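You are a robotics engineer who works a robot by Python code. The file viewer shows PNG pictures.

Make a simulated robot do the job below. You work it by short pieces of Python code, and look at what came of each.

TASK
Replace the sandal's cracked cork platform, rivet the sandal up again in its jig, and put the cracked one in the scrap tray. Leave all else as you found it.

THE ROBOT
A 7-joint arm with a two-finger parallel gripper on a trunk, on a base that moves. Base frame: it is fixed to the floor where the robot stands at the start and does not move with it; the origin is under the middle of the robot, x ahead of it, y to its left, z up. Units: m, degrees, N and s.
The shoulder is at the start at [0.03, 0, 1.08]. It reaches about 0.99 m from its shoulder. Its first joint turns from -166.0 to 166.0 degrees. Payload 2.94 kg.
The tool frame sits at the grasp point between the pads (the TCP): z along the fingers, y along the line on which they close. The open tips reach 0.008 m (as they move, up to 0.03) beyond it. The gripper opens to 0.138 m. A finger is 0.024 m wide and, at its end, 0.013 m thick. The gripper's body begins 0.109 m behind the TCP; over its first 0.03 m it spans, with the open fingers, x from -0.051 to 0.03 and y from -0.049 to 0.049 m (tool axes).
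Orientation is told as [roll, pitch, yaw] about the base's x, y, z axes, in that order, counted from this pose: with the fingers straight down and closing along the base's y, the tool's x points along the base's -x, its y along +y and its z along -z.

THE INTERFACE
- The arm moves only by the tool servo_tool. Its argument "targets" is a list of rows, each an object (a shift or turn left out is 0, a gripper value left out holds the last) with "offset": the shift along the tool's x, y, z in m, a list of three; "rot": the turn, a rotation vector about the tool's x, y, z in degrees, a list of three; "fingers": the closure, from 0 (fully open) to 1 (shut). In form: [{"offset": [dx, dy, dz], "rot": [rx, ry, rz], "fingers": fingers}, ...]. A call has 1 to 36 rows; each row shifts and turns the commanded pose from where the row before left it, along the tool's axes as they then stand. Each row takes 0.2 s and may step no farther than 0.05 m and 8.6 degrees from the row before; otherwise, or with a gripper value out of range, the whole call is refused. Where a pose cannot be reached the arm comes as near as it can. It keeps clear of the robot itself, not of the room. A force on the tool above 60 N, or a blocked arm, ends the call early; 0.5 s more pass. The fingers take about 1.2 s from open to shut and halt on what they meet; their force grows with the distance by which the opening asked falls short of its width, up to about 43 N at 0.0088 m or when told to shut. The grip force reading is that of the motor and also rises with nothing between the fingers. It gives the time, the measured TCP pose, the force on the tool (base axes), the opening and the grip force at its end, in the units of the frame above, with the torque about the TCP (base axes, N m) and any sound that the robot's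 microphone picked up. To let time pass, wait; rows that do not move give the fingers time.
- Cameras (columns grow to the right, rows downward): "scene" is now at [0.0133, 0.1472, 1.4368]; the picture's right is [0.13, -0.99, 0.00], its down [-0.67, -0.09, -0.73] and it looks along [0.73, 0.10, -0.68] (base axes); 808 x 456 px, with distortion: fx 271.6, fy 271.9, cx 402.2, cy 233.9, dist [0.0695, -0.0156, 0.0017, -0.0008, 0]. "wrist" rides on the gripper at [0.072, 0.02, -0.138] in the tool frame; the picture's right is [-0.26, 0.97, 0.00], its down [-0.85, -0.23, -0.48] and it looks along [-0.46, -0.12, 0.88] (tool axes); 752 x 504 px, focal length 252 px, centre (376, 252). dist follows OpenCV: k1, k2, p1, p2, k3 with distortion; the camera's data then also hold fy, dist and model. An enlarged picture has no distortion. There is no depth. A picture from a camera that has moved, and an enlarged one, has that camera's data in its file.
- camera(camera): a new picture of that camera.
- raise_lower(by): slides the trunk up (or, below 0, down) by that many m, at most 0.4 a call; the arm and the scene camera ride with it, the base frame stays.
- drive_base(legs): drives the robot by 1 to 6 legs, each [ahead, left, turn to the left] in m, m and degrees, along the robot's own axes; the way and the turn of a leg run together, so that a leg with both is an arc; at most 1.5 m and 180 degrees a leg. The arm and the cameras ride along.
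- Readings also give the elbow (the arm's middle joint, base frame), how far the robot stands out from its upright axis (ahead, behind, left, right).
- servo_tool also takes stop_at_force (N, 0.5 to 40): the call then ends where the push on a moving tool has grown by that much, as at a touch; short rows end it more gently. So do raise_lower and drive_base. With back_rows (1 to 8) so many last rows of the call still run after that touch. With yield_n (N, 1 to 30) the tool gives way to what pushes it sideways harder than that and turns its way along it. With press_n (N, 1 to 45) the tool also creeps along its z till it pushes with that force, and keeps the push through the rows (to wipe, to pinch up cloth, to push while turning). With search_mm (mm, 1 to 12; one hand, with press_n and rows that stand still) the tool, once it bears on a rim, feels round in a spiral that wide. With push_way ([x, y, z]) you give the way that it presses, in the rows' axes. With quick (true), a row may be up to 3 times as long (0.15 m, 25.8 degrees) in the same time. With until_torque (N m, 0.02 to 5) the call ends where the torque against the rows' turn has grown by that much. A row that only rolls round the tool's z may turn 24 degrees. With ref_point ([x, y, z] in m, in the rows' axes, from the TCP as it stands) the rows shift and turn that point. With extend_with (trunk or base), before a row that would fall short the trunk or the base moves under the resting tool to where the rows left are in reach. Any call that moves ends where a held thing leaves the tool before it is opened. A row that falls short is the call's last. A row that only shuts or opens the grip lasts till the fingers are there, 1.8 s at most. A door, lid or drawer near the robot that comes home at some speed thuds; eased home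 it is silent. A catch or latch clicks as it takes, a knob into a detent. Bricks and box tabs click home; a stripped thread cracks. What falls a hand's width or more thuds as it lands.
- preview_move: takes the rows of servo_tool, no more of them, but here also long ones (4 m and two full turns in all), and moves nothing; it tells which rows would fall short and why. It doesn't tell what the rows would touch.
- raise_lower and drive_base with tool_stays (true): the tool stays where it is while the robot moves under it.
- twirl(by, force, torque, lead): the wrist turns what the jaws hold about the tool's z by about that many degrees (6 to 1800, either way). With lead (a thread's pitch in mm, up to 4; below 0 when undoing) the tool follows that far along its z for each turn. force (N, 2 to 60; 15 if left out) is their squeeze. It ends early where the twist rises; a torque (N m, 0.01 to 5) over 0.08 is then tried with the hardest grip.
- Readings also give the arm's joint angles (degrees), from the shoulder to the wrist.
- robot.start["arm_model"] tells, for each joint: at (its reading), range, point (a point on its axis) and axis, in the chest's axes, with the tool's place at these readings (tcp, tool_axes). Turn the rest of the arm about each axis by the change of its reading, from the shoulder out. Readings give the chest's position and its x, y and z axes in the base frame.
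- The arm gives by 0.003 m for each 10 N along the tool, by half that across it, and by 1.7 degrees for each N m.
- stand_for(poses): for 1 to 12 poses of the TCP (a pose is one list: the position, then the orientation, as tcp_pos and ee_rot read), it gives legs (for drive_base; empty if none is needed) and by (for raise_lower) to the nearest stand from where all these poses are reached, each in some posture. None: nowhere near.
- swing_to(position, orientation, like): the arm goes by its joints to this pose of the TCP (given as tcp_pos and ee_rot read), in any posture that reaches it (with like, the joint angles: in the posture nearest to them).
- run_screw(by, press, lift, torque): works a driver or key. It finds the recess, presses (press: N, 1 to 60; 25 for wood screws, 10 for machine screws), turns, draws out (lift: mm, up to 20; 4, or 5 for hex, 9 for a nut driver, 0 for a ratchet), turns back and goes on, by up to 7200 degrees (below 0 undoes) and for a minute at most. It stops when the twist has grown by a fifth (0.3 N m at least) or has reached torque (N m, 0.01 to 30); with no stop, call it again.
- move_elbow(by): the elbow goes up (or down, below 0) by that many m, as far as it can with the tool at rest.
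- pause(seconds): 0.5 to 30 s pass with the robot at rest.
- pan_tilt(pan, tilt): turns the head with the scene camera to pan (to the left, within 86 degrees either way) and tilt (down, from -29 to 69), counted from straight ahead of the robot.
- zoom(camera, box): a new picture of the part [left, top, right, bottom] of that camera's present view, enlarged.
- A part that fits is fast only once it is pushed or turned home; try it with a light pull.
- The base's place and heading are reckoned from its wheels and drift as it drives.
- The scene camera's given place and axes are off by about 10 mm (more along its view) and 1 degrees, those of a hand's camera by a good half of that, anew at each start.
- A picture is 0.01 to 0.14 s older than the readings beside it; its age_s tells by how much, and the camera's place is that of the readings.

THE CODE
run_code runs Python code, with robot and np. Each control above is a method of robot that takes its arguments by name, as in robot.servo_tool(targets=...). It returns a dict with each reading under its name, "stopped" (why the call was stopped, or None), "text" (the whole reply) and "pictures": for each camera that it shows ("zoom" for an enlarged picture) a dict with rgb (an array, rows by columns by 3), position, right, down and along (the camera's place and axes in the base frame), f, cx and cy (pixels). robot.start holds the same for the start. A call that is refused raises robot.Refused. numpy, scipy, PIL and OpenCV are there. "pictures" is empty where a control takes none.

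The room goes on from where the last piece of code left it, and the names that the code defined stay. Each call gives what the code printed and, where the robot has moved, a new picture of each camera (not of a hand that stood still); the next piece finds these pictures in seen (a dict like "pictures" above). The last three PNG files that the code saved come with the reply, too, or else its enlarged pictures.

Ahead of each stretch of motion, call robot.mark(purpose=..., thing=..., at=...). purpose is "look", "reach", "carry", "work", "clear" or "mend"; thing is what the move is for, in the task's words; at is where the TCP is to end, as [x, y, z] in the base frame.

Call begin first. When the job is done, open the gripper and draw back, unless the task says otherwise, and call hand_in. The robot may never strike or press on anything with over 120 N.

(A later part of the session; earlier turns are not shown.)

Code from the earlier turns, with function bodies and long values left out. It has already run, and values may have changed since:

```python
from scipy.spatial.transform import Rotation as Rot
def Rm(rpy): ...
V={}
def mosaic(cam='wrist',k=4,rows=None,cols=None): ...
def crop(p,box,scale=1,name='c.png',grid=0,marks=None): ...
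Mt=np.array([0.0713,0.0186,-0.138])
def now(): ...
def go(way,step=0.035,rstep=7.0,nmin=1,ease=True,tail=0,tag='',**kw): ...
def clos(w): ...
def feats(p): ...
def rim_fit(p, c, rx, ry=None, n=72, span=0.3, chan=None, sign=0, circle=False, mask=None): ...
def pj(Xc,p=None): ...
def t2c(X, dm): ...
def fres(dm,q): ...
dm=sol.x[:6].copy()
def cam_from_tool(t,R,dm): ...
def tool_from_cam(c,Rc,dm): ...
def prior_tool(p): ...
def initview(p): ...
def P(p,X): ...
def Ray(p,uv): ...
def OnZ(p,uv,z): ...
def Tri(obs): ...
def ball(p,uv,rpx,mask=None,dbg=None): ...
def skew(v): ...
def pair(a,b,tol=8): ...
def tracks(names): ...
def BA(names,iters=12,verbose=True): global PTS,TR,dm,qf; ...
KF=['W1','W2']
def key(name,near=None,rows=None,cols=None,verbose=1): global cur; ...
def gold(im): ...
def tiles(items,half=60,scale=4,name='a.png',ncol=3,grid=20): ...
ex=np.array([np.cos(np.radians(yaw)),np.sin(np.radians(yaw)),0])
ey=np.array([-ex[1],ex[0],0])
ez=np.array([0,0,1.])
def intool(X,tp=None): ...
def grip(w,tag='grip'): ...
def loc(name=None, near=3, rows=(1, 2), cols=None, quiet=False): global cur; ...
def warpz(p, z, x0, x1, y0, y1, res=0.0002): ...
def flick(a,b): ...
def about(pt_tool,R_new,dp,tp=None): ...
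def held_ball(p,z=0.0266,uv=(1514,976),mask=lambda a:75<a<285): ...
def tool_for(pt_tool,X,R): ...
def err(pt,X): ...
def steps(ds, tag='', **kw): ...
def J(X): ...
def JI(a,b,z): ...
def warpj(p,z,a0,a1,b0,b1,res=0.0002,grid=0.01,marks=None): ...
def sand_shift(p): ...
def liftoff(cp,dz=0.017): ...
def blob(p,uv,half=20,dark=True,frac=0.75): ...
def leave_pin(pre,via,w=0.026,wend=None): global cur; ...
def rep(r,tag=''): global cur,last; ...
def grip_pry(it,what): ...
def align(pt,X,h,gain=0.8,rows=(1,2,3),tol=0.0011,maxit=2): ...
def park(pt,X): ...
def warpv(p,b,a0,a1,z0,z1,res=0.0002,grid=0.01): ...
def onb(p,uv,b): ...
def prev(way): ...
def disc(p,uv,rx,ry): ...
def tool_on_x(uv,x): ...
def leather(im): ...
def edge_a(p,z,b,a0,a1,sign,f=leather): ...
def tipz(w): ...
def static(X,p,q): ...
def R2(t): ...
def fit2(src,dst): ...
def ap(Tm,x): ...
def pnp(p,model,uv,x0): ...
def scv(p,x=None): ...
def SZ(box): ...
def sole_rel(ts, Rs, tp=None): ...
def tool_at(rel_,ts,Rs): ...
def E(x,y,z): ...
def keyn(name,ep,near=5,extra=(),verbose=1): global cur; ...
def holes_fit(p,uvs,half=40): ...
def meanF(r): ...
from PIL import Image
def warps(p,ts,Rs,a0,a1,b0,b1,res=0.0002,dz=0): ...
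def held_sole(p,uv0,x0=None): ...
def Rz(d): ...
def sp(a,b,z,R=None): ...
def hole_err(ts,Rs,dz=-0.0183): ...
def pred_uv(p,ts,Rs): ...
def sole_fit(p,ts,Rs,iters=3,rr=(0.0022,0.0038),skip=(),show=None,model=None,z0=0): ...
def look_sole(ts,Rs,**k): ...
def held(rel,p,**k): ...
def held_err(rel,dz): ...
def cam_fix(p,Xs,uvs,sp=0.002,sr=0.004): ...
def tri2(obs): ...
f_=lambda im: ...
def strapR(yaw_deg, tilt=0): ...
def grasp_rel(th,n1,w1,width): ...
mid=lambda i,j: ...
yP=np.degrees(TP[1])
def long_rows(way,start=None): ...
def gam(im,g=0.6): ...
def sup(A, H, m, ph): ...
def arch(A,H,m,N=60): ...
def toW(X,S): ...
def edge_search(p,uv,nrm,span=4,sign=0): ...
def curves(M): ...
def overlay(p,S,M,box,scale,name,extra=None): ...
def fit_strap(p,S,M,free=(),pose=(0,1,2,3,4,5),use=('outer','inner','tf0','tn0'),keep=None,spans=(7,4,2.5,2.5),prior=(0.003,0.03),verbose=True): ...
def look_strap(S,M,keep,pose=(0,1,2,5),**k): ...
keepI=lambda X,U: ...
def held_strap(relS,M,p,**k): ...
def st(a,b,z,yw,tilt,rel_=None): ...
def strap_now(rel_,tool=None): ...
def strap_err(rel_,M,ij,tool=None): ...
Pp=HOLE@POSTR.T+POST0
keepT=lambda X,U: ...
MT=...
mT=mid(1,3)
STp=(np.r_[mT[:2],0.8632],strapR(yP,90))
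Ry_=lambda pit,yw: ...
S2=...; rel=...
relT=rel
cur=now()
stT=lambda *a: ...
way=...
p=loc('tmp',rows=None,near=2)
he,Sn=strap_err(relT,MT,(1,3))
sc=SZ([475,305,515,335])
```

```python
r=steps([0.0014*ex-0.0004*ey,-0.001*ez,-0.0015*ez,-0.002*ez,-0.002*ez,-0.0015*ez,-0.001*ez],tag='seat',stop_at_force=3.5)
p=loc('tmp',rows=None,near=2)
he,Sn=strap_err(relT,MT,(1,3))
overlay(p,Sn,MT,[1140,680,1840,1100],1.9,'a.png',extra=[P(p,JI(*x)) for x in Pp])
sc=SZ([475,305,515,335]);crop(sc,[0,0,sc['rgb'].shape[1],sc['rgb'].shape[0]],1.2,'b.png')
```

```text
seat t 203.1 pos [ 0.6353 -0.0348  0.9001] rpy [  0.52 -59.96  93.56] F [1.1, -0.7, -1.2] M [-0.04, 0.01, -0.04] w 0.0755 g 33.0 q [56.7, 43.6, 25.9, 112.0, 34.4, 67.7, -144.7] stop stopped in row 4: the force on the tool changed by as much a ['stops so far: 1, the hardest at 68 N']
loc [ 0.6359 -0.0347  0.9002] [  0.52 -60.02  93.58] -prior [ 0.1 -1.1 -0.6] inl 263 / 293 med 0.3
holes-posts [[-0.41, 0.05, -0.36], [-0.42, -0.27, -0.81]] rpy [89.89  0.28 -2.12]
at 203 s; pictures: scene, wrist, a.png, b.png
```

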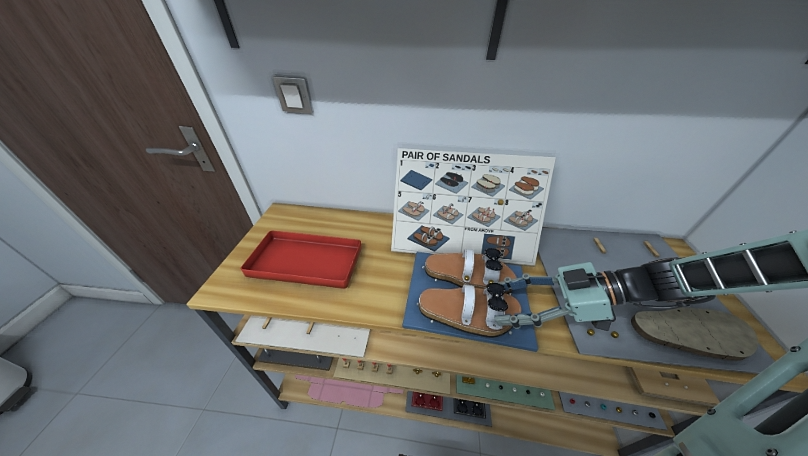

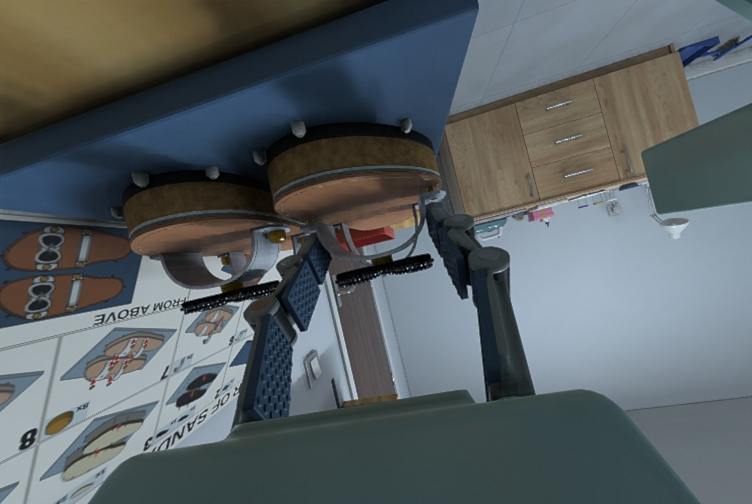

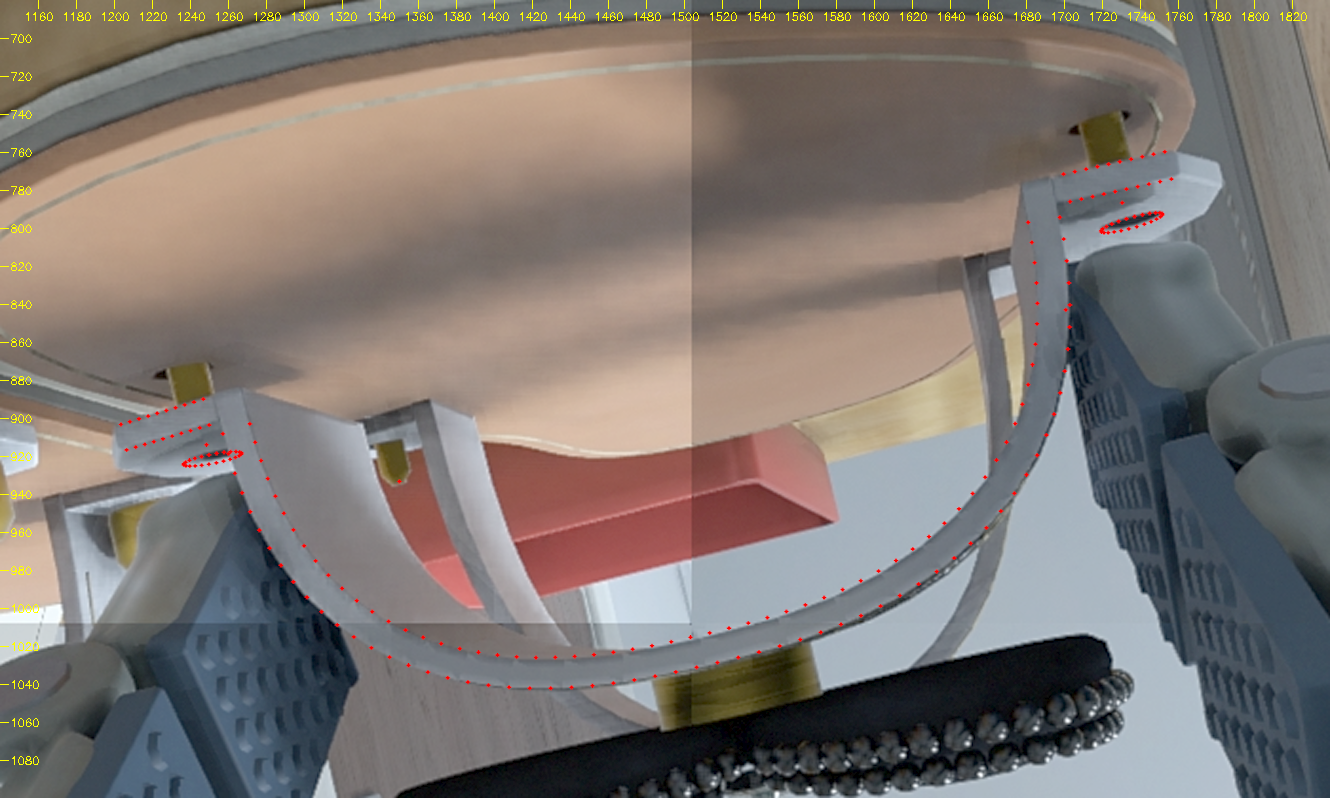

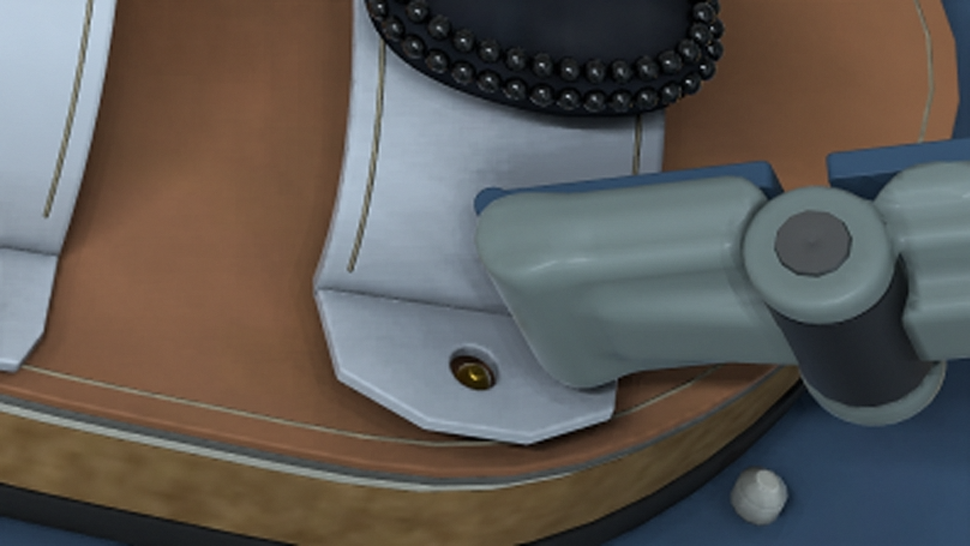

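```python
r=steps([0.0004*ex-0.0008*ez,-0.0015*ez,-0.002*ez,-0.002*ez,-0.0012*ez],tag='seat',stop_at_force=4.5)
p=loc('tmp',rows=None,near=2)
he,Sn=strap_err(relT,MT,(1,3))
overlay(p,Sn,MT,[1140,680,1840,1100],1.9,'a.png',extra=[P(p,JI(*x)) for x in Pp])
sc=SZ([475,305,515,335]);crop(sc,[0,0,sc['rgb'].shape[1],sc['rgb'].shape[0]],1.2,'b.png')
```

```text
seat t 204.4 pos [ 0.6374 -0.0346  0.8946] rpy [ 9.000e-02 -6.029e+01  9.412e+01] F [0.0, -0.4, 2.3] M [0.13, -0.13, -0.01] w 0.0755 g 33.3 q [56.6, 44.7, 25.8, 111.6, 34.3, 67.2, -145.3] stop  ['stops so far: 1, the hardest at 68 N']
loc [ 0.637  -0.0347  0.8937] [ 9.000e-02 -6.022e+01  9.398e+01] -prior [-0.6 -1.1 -1.1] inl 241 / 270 med 0.28
holes-posts [[0.86, -0.01, -6.92], [0.85, -0.29, -7.03]] rpy [ 9.009e+01  6.000e-02 -2.100e+00]
at 204 s; pictures: scene, wrist, a.png, b.png
```

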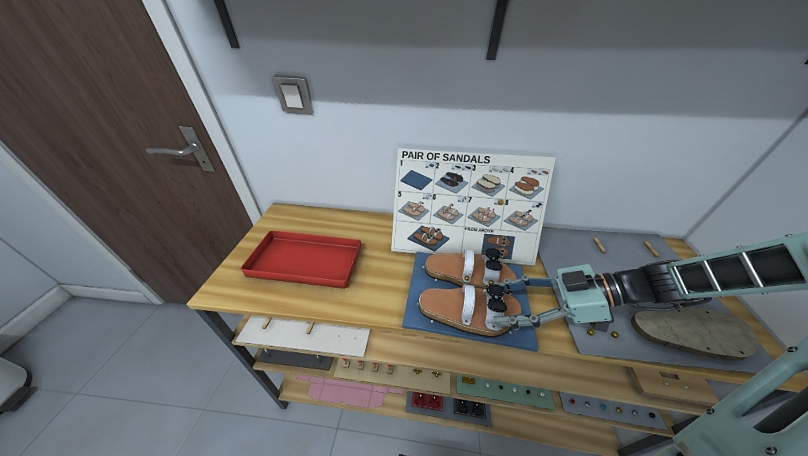

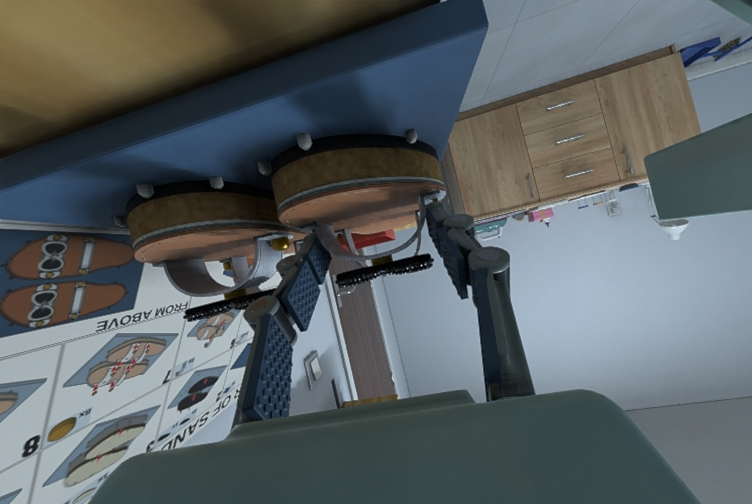

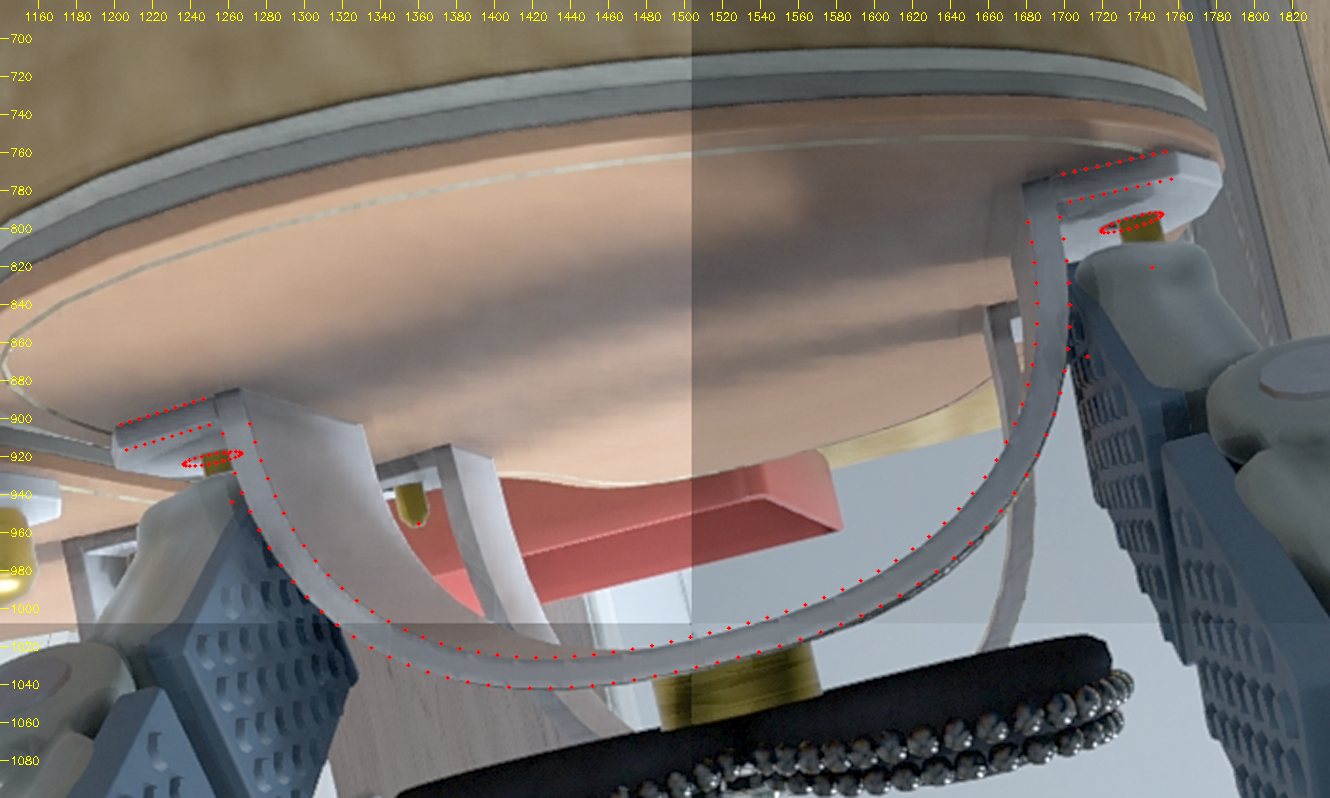

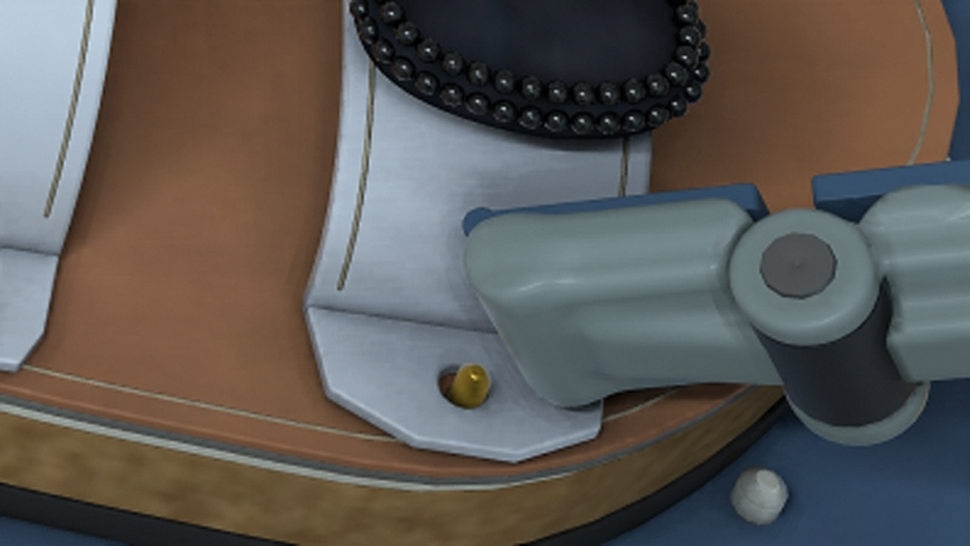

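```python
robot.mark(purpose='clear',thing='toe strap',at=(cur[0]-0.03*cur[1][:,2]+0.02*ez).tolist())
r=robot.servo_tool(targets=[{'offset':(cur[1].T@(-0.0006*ex-0.0006*ey+0.0003*ez)).tolist()},{'fingers':clos(0.088)}]);rep(r,'release')
p=loc('tmp',rows=None,near=2)
overlay(p,strap_now(relT),MT,[1140,680,1840,1100],1.9,'a.png',extra=[P(p,JI(*x)) for x in Pp])
for n,uvs in (('W31',[(1580,1078),(1499,865),(1294,947),(1378,1152)]),):
    for uv in uvs:
        c,an_,e=ball(V[n],uv,30);print(np.round(J(OnZ(V[n],c,0.8318))*1000,1),round(an_,5),round(e,2))
```

```text
release t 205.2 pos [ 0.6351 -0.0346  0.8938] rpy [  0.57 -59.9   93.77] F [0.2, -0.4, 0.0] M [0.01, -0.01, -0.02] w 0.0881 g 0.0 q [56.5, 44.6, 25.7, 111.8, 34.2, 66.9, -145.0] stop  ['stops so far: 1, the hardest at 68 N']
loc [ 0.6364 -0.0341  0.8928] [  0.63 -59.92  93.51] -prior [ 0.1 -1.  -0.8] inl 227 / 252 med 0.3
[  33.1 -292.5  831.8] 0.0287 0.28
[  35.6 -342.4  831.8] 0.0285 0.29
[  85.6 -339.6  831.8] 0.02748 0.31
[  81.9 -289.4  831.8] 0.0278 0.36
at 205 s; pictures: scene, wrist, a.png
```

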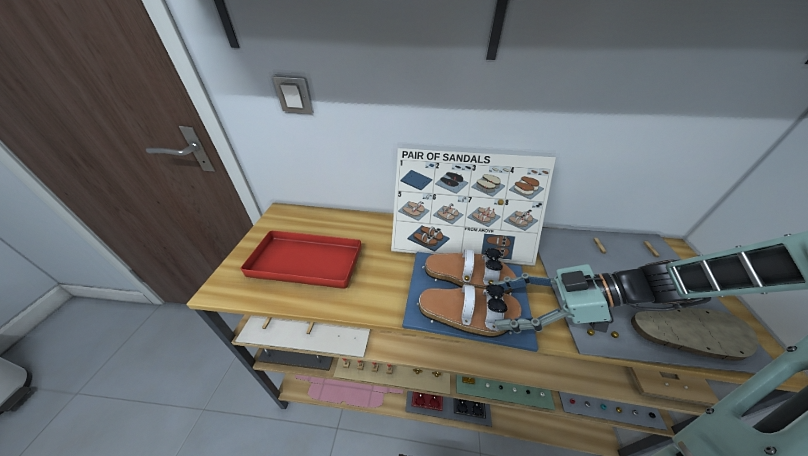

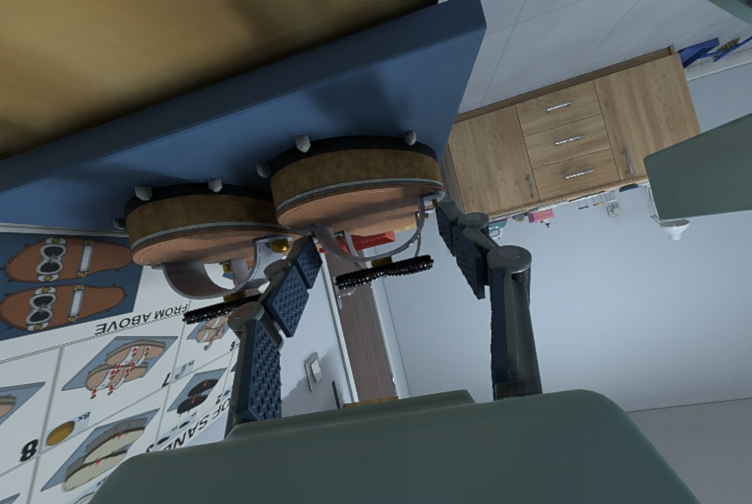

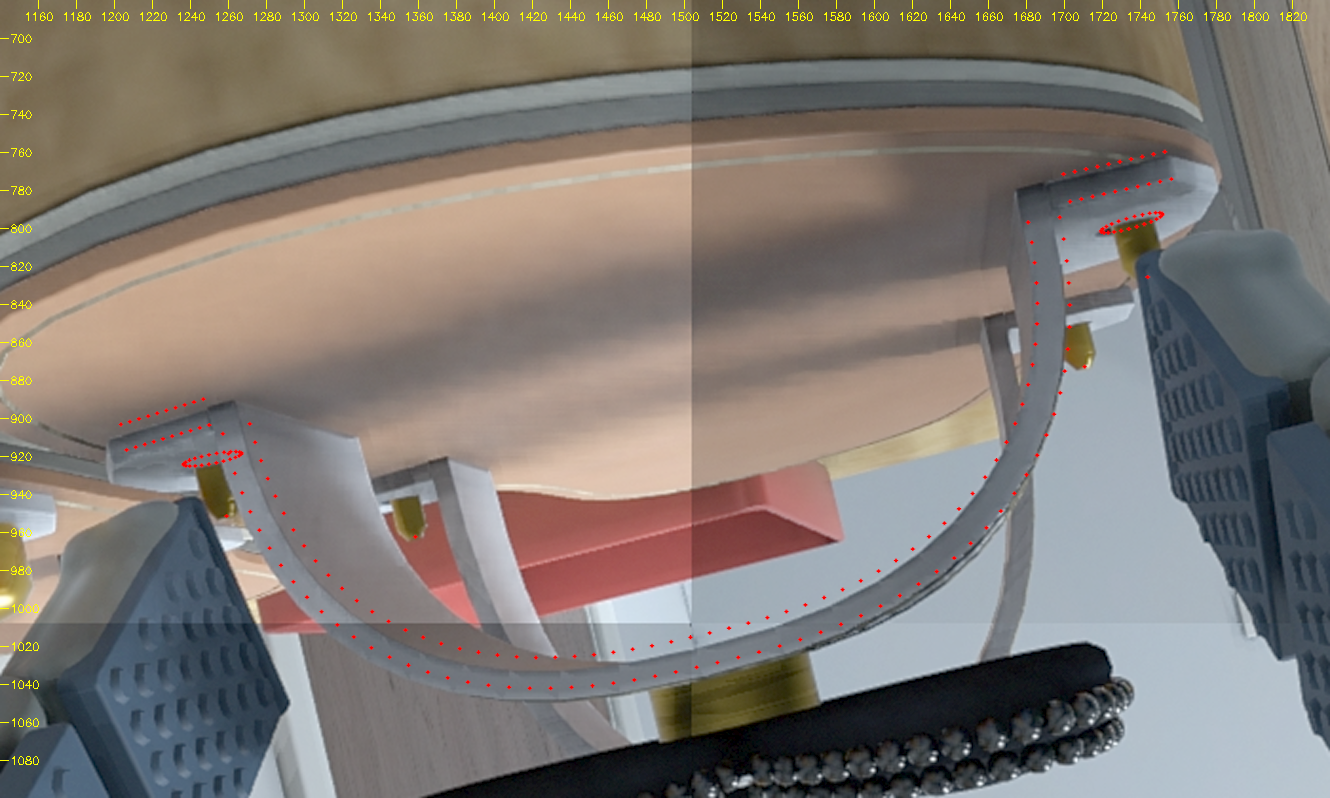

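```python
CAP={'P1':np.array([0.0331,-0.2925]),'P2':np.array([0.0356,-0.3424]),'P3':np.array([0.0824,-0.2896]),'P4':np.array([0.0856,-0.3396])}
Rcap=Rm([0,0,6.3+yP])
NEAR=np.array([-0.0073,0,0.0262]);FAR=np.array([0.0073,0,0.0262])
def slerp(Ra,Rb,u): return Ra@Rot.from_rotvec(u*Rot.from_matrix(Ra.T@Rb).as_rotvec()).as_matrix()
tg=tool_for(NEAR,JI(*CAP['P1'],0.8318),Rcap);print(J(tg))
ta,Ra_=cur
R1_=Rm([0,-45,88])
way=[(ta-0.035*Ra_[:,2]+0.004*ez,Ra_,None),(JI(0.032,-0.165,0.945),R1_,None),(JI(0.027,-0.25,0.94),slerp(R1_,Rcap,0.65),clos(0.026)),(tg+0.045*ez,Rcap,None),(tg+0.016*ez,Rcap,None)]
prev(way)
for w_ in way: print(np.round(J(w_[0])*1000),np.round(J(w_[0]+w_[1]@Mt)*1000))
robot.mark(purpose='reach',thing='rivet cap',at=tg.tolist())
r=go(way,step=0.028,rstep=7.5,tag='to cap')
p=keyn('W34',5,extra=('W31','W5','W6'))
crop(p,[0,0,3008,2016],0.45,'c.png',200)
uv=P(p,JI(*CAP['P1'],0.8318));c,an_,e=ball(p,uv,34);X=OnZ(p,c,0.8318);print(J(X),an_,e,intool(X)*1000)
crop(p,[1250,750,1750,1150],2,'a.png',50,marks=[uv,c])
```

```text
[ 0.0258041  -0.29225542  0.858     ]
every row is in reach
[  34. -124.  914.] [   9. -278.  922.]
[  32. -165.  945.] [  -8. -309.  992.]
[  27. -250.  940.] [ -68. -295. 1056.]
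[  26. -292.  903.] [ -45. -271. 1041.]
[  26. -292.  874.] [ -45. -271. 1012.]
to cap t 209.2 pos [ 0.6494 -0.2325  0.876 ] rpy [-0.16 -0.09  4.67] F [-0.5, -0.5, 0.8] M [0.02, 0.02, 0.03] w 0.026 g 0.1 q [29.6, 24.2, -2.7, 115.6, 1.8, 40.1, -32.0] stop  ['stops so far: 1, the hardest at 68 N']
W34 tool [ 0.6487 -0.2328  0.8758] [-0.02 -0.25  4.75] -prior mm [-1.22 -0.95 -0.19] inl 393 / 472 med 0.24
dm [ 3.24  2.52 -0.87] [ 0.357 -0.822  0.049] sd [0.14 0.08 0.28 0.35 0.42 0.41]
[ 0.03280455 -0.29166891  0.8318    ] 0.03265202290264512 0.5154046842380602 [-7.11066041  1.05268911 44.02424084]
at 209 s; pictures: scene, wrist, c.png, a.png
```

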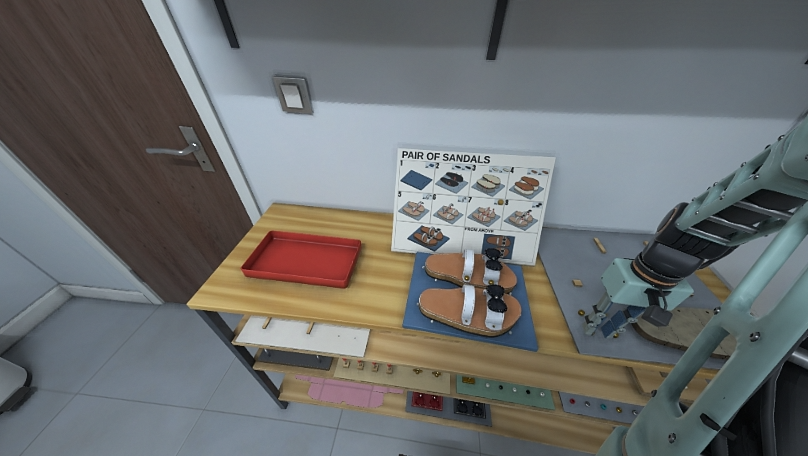

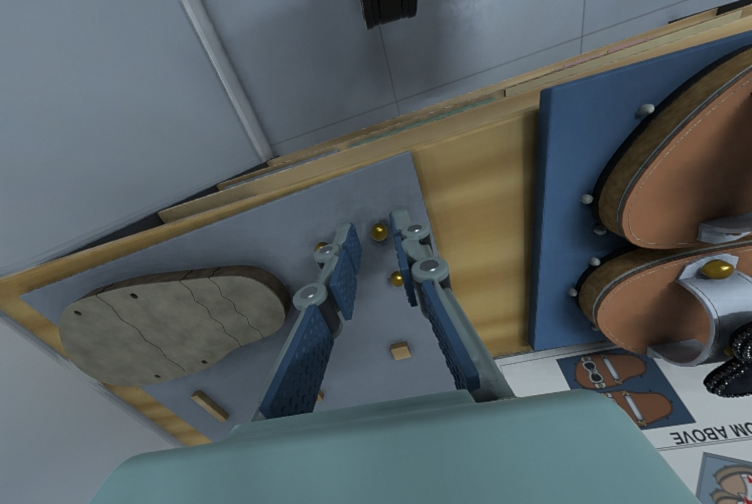

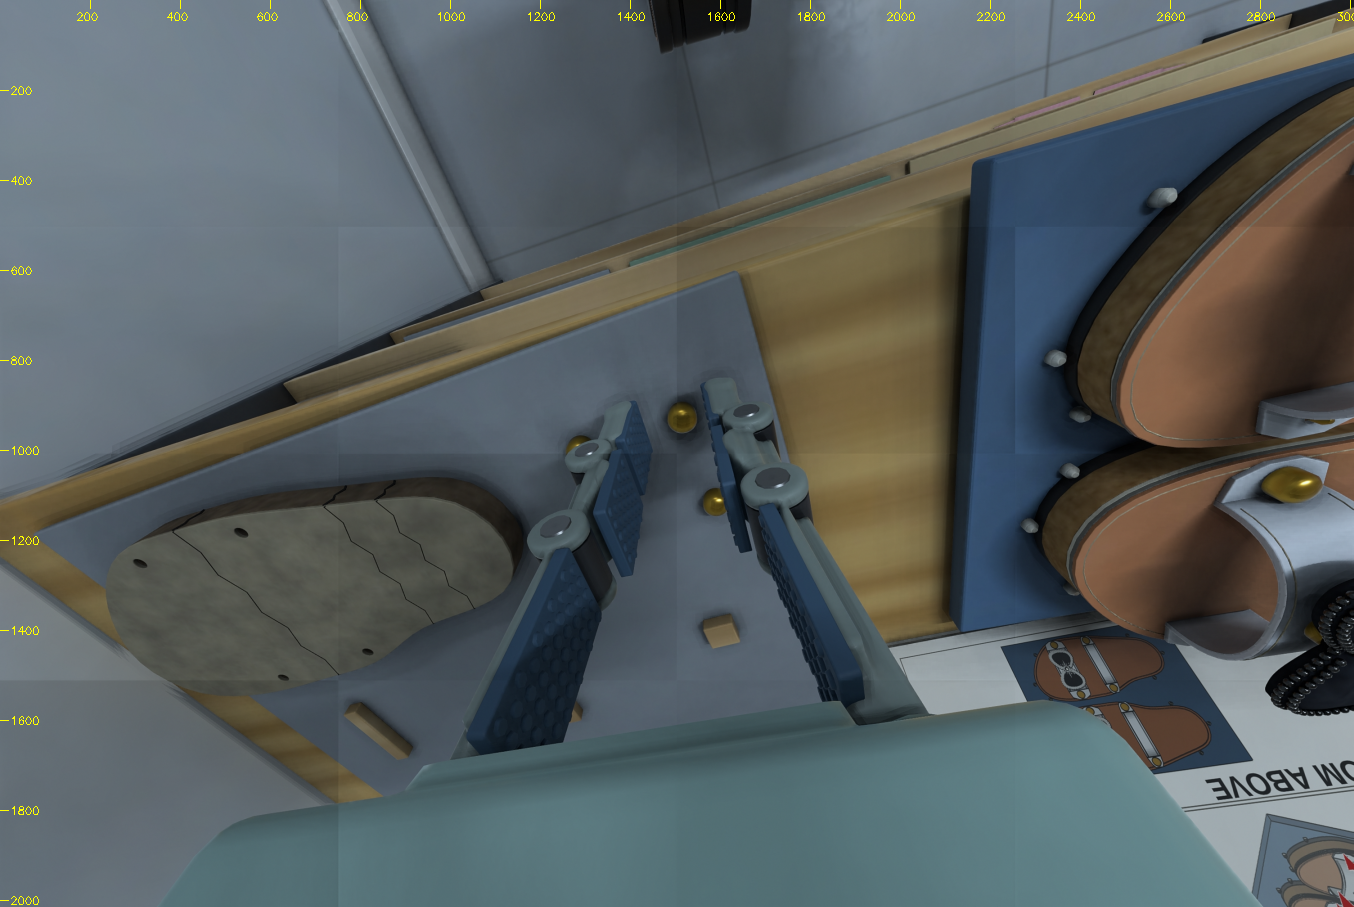

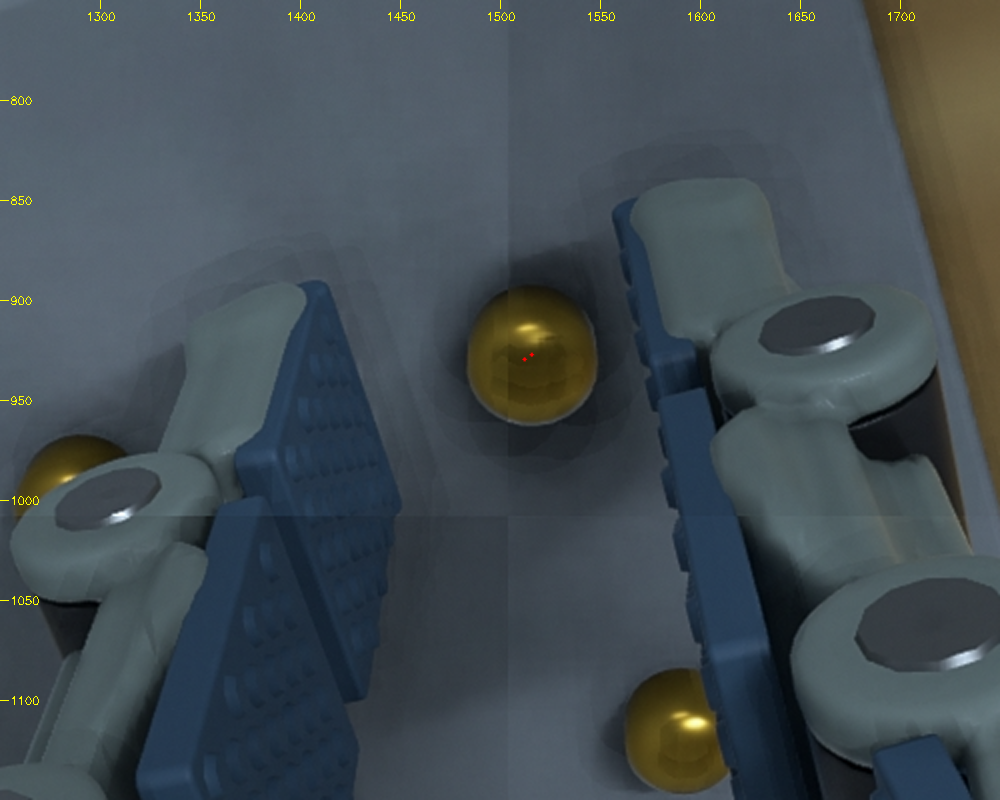

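```python
def cap_in_tool(X0,p=None,mask=None):
    p=p or mosaic(rows=(1,2),cols=(1,2))
    if 'tool' not in p: initview(p);p['tool']=tool_from_cam(p['c'],p['Rc'],dm)
    uv=P(p,X0);c,an_,e=ball(p,uv,35,mask=mask);return p,c,an_,e
def pick_cap(it,OFF):
    d=np.array([it[0]-OFF[0],it[1],0.0]);h=it[2]-0.0257
    rows=[{'offset':(d*0.6+[0,0,h*0.35]).tolist(),'fingers':clos(0.023)},{'offset':(d*0.4+[0,0,h*0.3]).tolist()},{'offset':[0,0,h*0.2]},{'offset':[0,0,h*0.15]},{'offset':[0,0,0.0008]}]
    r=robot.servo_tool(targets=rows,stop_at_force=3);rep(r,'down');return r
it=intool(X)
r=pick_cap(it,NEAR)
p=loc('tmp',rows=None)
c,an_,e=ball(p,P(p,X),36);X2=OnZ(p,c,0.8318);it=intool(X2);print(J(cur[0]),J(X2),an_,e,it*1000)
crop(p,[1250,750,1750,1150],2,'a.png',50,marks=[c])
```

```text
down t 211.0 pos [ 0.6484 -0.2321  0.857 ] rpy [-0.13 -0.2   4.73] F [0.8, -0.2, 0.0] M [0.0, -0.02, 0.01] w 0.0227 g 0.1 q [29.4, 26.4, -2.6, 116.2, 2.0, 37.3, -31.9] stop stopped in row 5: the force on the tool changed by as much a ['stops so far: 1, the hardest at 68 N']
loc [ 0.6493 -0.2309  0.8569] [-0.05 -0.26  4.74] -prior [-0.4  0.8 -0.3] inl 131 / 166 med 0.35
[ 0.02629301 -0.29068729  0.85686177] [ 0.03260968 -0.29147903  0.8318    ] 0.03621798985782384 0.4832691606675681 [-6.22257856 -0.59828301 25.09065804]
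at 211 s; pictures: scene, wrist, a.png
```

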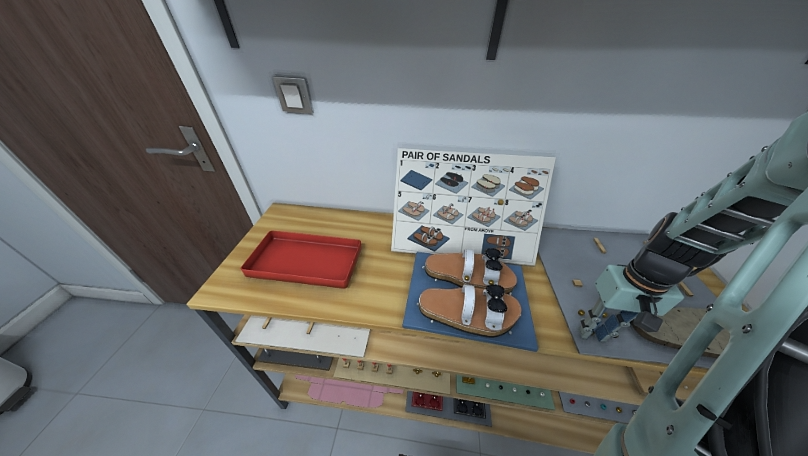

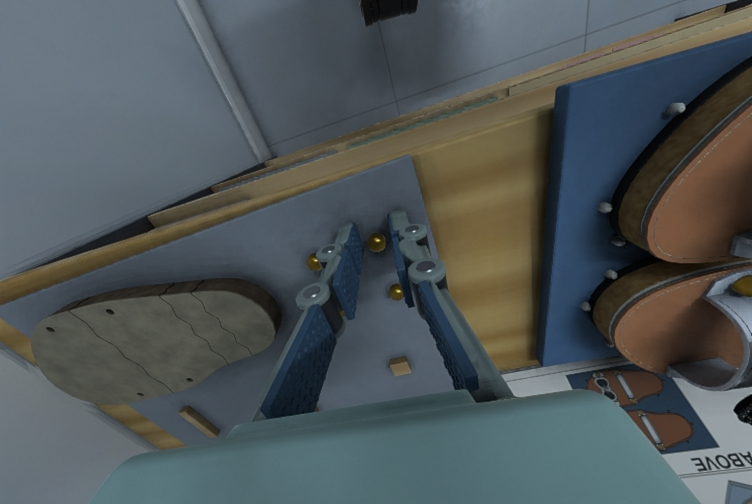

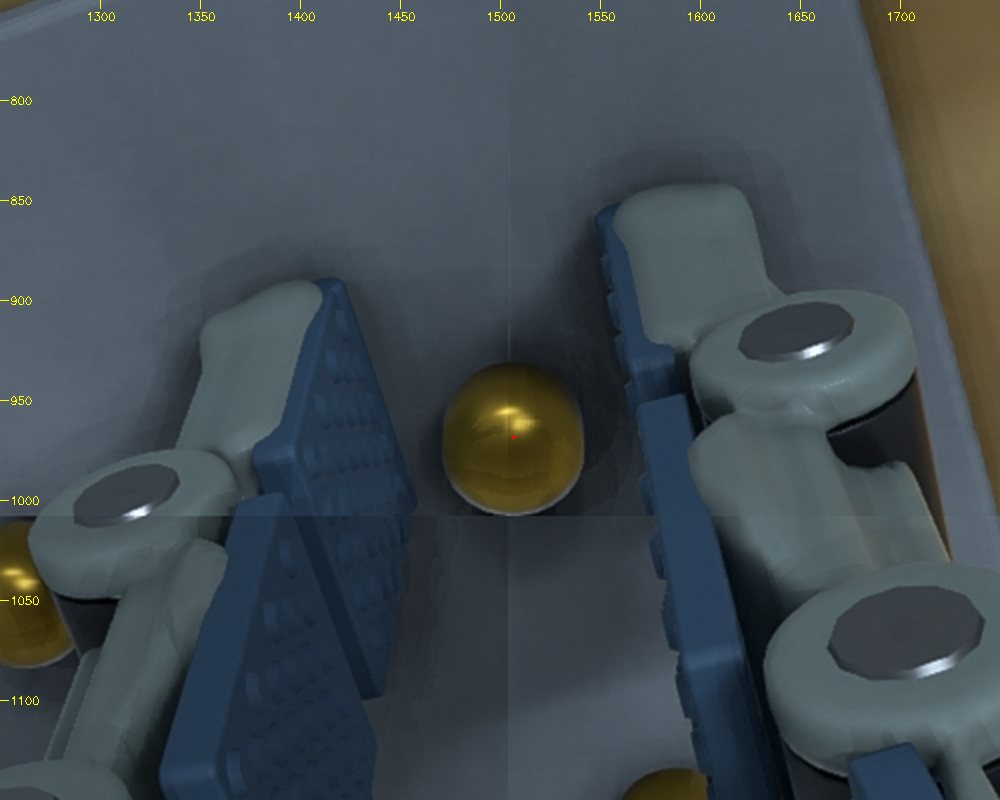

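```python
r=robot.servo_tool(targets=[{'offset':[0.0005,-0.0005,-0.0003],'fingers':clos(0.003)},{'fingers':clos(0.003)}]);rep(r,'grip')
ok=0.0122<r['grip_width']<0.0142
PA=JI(*Pp[0][:2],0.8704)
robot.mark(purpose='carry',thing='rivet cap',at=tool_for(NEAR,PA,Rcap).tolist())
if ok:
    r=steps([0.002*ez,0.004*ez,0.008*ez],tag='lift',stop_at_force=6)
p=loc('tmp',rows=None)
hb=held_ball(p,z=0.026,uv=(1510,970));print(hb*1000)
crop(p,[1250,750,1750,1150],2,'a.png',50,marks=[P(p,cur[0]+cur[1]@hb)])
sc=SZ([565,300,625,345]); Image.fromarray(sc['rgb']).save('b.png')
```

```text
grip t 212.1 pos [ 0.6485 -0.2315  0.8589] rpy [-0.18 -0.3   4.7 ] F [0.0, 0.7, -0.1] M [0.0, 0.01, -0.03] w 0.013 g 37.2 q [29.5, 26.2, -2.6, 116.2, 2.0, 37.5, -32.0] stop  ['stops so far: 1, the hardest at 68 N']
lift t 213.2 pos [ 0.6491 -0.2312  0.8728] rpy [-0.05 -0.18  4.72] F [-0.4, 0.0, 0.1] M [-0.04, -0.01, 0.01] w 0.013 g 37.7 q [29.5, 24.6, -2.7, 115.9, 1.9, 39.4, -31.9] stop  ['stops so far: 1, the hardest at 68 N']
loc [ 0.6486 -0.2317  0.8718] [-0.08 -0.31  4.74] -prior [-0.6 -0.8 -0.8] inl 232 / 265 med 0.28
[-6.4270338  0.4670385 26.       ]
at 213 s; pictures: scene, wrist, a.png, b.png
```

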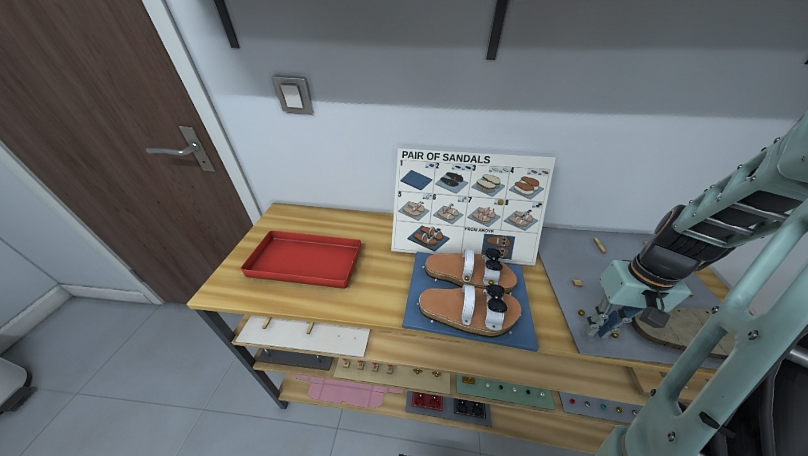

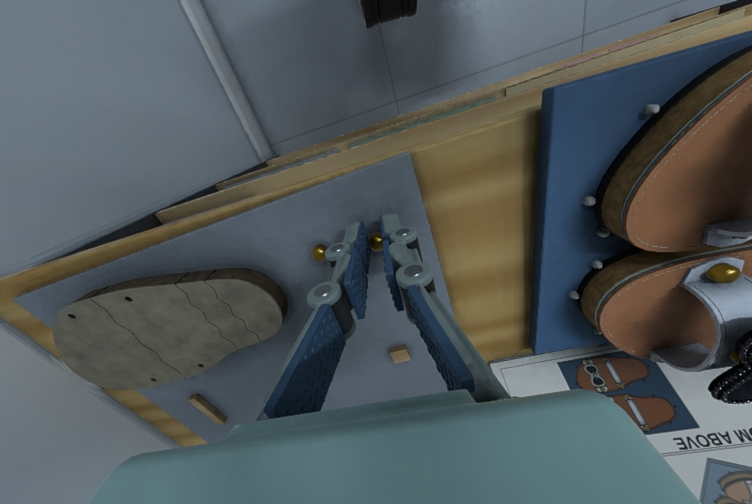

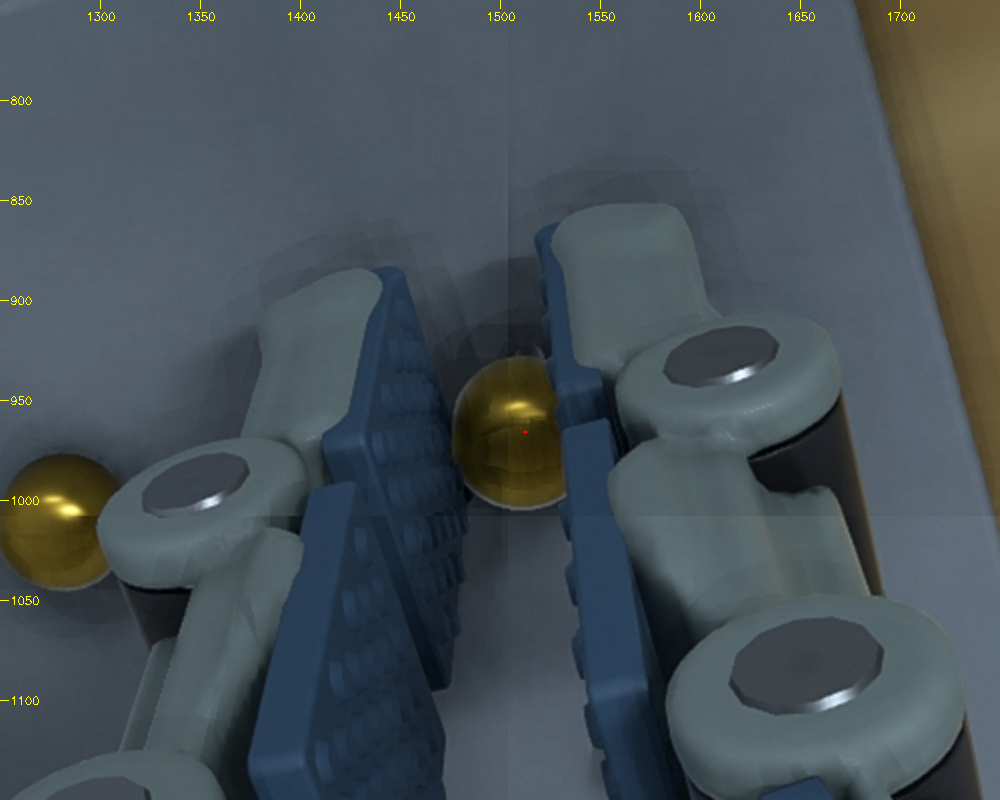

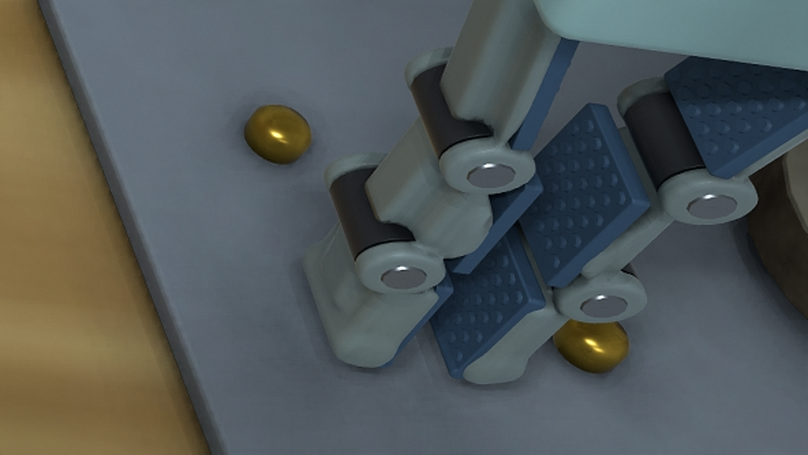

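```python
MK=lambda a:75<a<285
def ball_tool(p,uv,r0,mask,K):
    c,ang,e=ball(p,uv,r0,mask=mask);t,R=tool_from_cam(p['c'],p['Rc'],dm);o=(p['c']-t)@R;d=Ray(p,c)@R;d/=np.linalg.norm(d)
    return o+d*K/ang,c,ang,e
q=V['W34'];uv=P(q,X)
cf,af,_=ball(q,uv,34);cm,am,_=ball(q,uv,34,mask=MK);rng=np.linalg.norm(JI(*J(OnZ(q,cf,0.8312)))-q['c'])
print(cf,cm,af*rng,am*rng,'2nd view',0.036218*np.linalg.norm(np.array([-0.0065,-0.0006,0.0257])-(Mt+dm[:3])))
KM=am*rng;KFULL=af*rng
print(ball_tool(p,(1510,968),36,MK,KM))
for n in ['W5','W6','W8','W10','W12']:
    q=V[n];print(n,np.round(ball_tool(q,(1512,970) if n in('W5','W6','W8') else (1490,898),36,MK,KM)[0]*1000,2))
```

```text
[1515.90966748  927.33593159] [1517.27454628  927.07891326] 0.006601496286102869 0.006769059860915793 2nd view 0.0066901576897997065
(array([-0.00575229,  0.00053839,  0.0247887 ]), array([1512.16658381,  965.74950209]), np.float64(0.03689900825471441), np.float64(0.313666709214381))
W5 [-7.78  0.48 24.42]
W6 [-6.53  0.8  22.21]
W8 [-6.44  0.36 24.8 ]
W10 [ 8.35  0.76 23.98]
W12 [ 6.88 -0.05 27.76]
at 213 s; pictures: none, as the robot has not moved
```

```python
hb=held_ball(p,z=0.0265,uv=(1510,970));print(hb)
cw=lambda a,b,z,R=None:(tool_for(hb,JI(a,b,z),Rcap),Rcap,None)
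A_=Pp[0]
way=[cw(0.025,-0.28,0.875),cw(-0.005,-0.2,0.90),cw(-0.024,-0.11,0.902),cw(-0.024,-0.035,0.90),cw(A_[0]-0.005,A_[1],0.891),cw(A_[0]-0.0035,A_[1],0.881)]
r=go(way,step=0.03,tag='carry')
p=keyn('W35',5,extra=('W4','W3','W34'))
PA=JI(A_[0],A_[1],0.8695)
print('err',J(cur[0]+cur[1]@hb)-J(PA))
crop(p,[0,0,3008,2016],0.45,'c.png',200)
Image.fromarray(gam(crop(p,[1000,780,1750,1200],1.7,None,50,marks=[P(p,cur[0]+cur[1]@hb)]+[P(p,JI(*x)) for x in Pp]))).save('a.png')
sc=SZ([450,300,510,340]); Image.fromarray(sc['rgb']).save('b.png')
```

```text
[-0.0066726   0.00040442  0.0265    ]
carry t 216.2 pos [0.5758 0.0479 0.9084] rpy [0.34 0.26 4.25] F [0.0, 1.3, -0.4] M [0.03, 0.0, -0.03] w 0.013 g 37.3 q [2.0, 8.2, 12.6, 133.1, -2.1, 39.2, 14.0] stop  ['stops so far: 1, the hardest at 68 N']
W35 tool [0.5767 0.0476 0.9079] [0.35 0.33 4.25] -prior mm [ 0.69  0.33 -0.1 ] inl 149 / 261 med 0.71
dm [ 3.23  2.53 -0.85] [ 0.36  -0.819  0.05 ] sd [0.14 0.08 0.28 0.34 0.42 0.41]
err [-0.00249459  0.00177309  0.01190459]
at 216 s; pictures: scene, wrist, c.png, a.png, b.png
```

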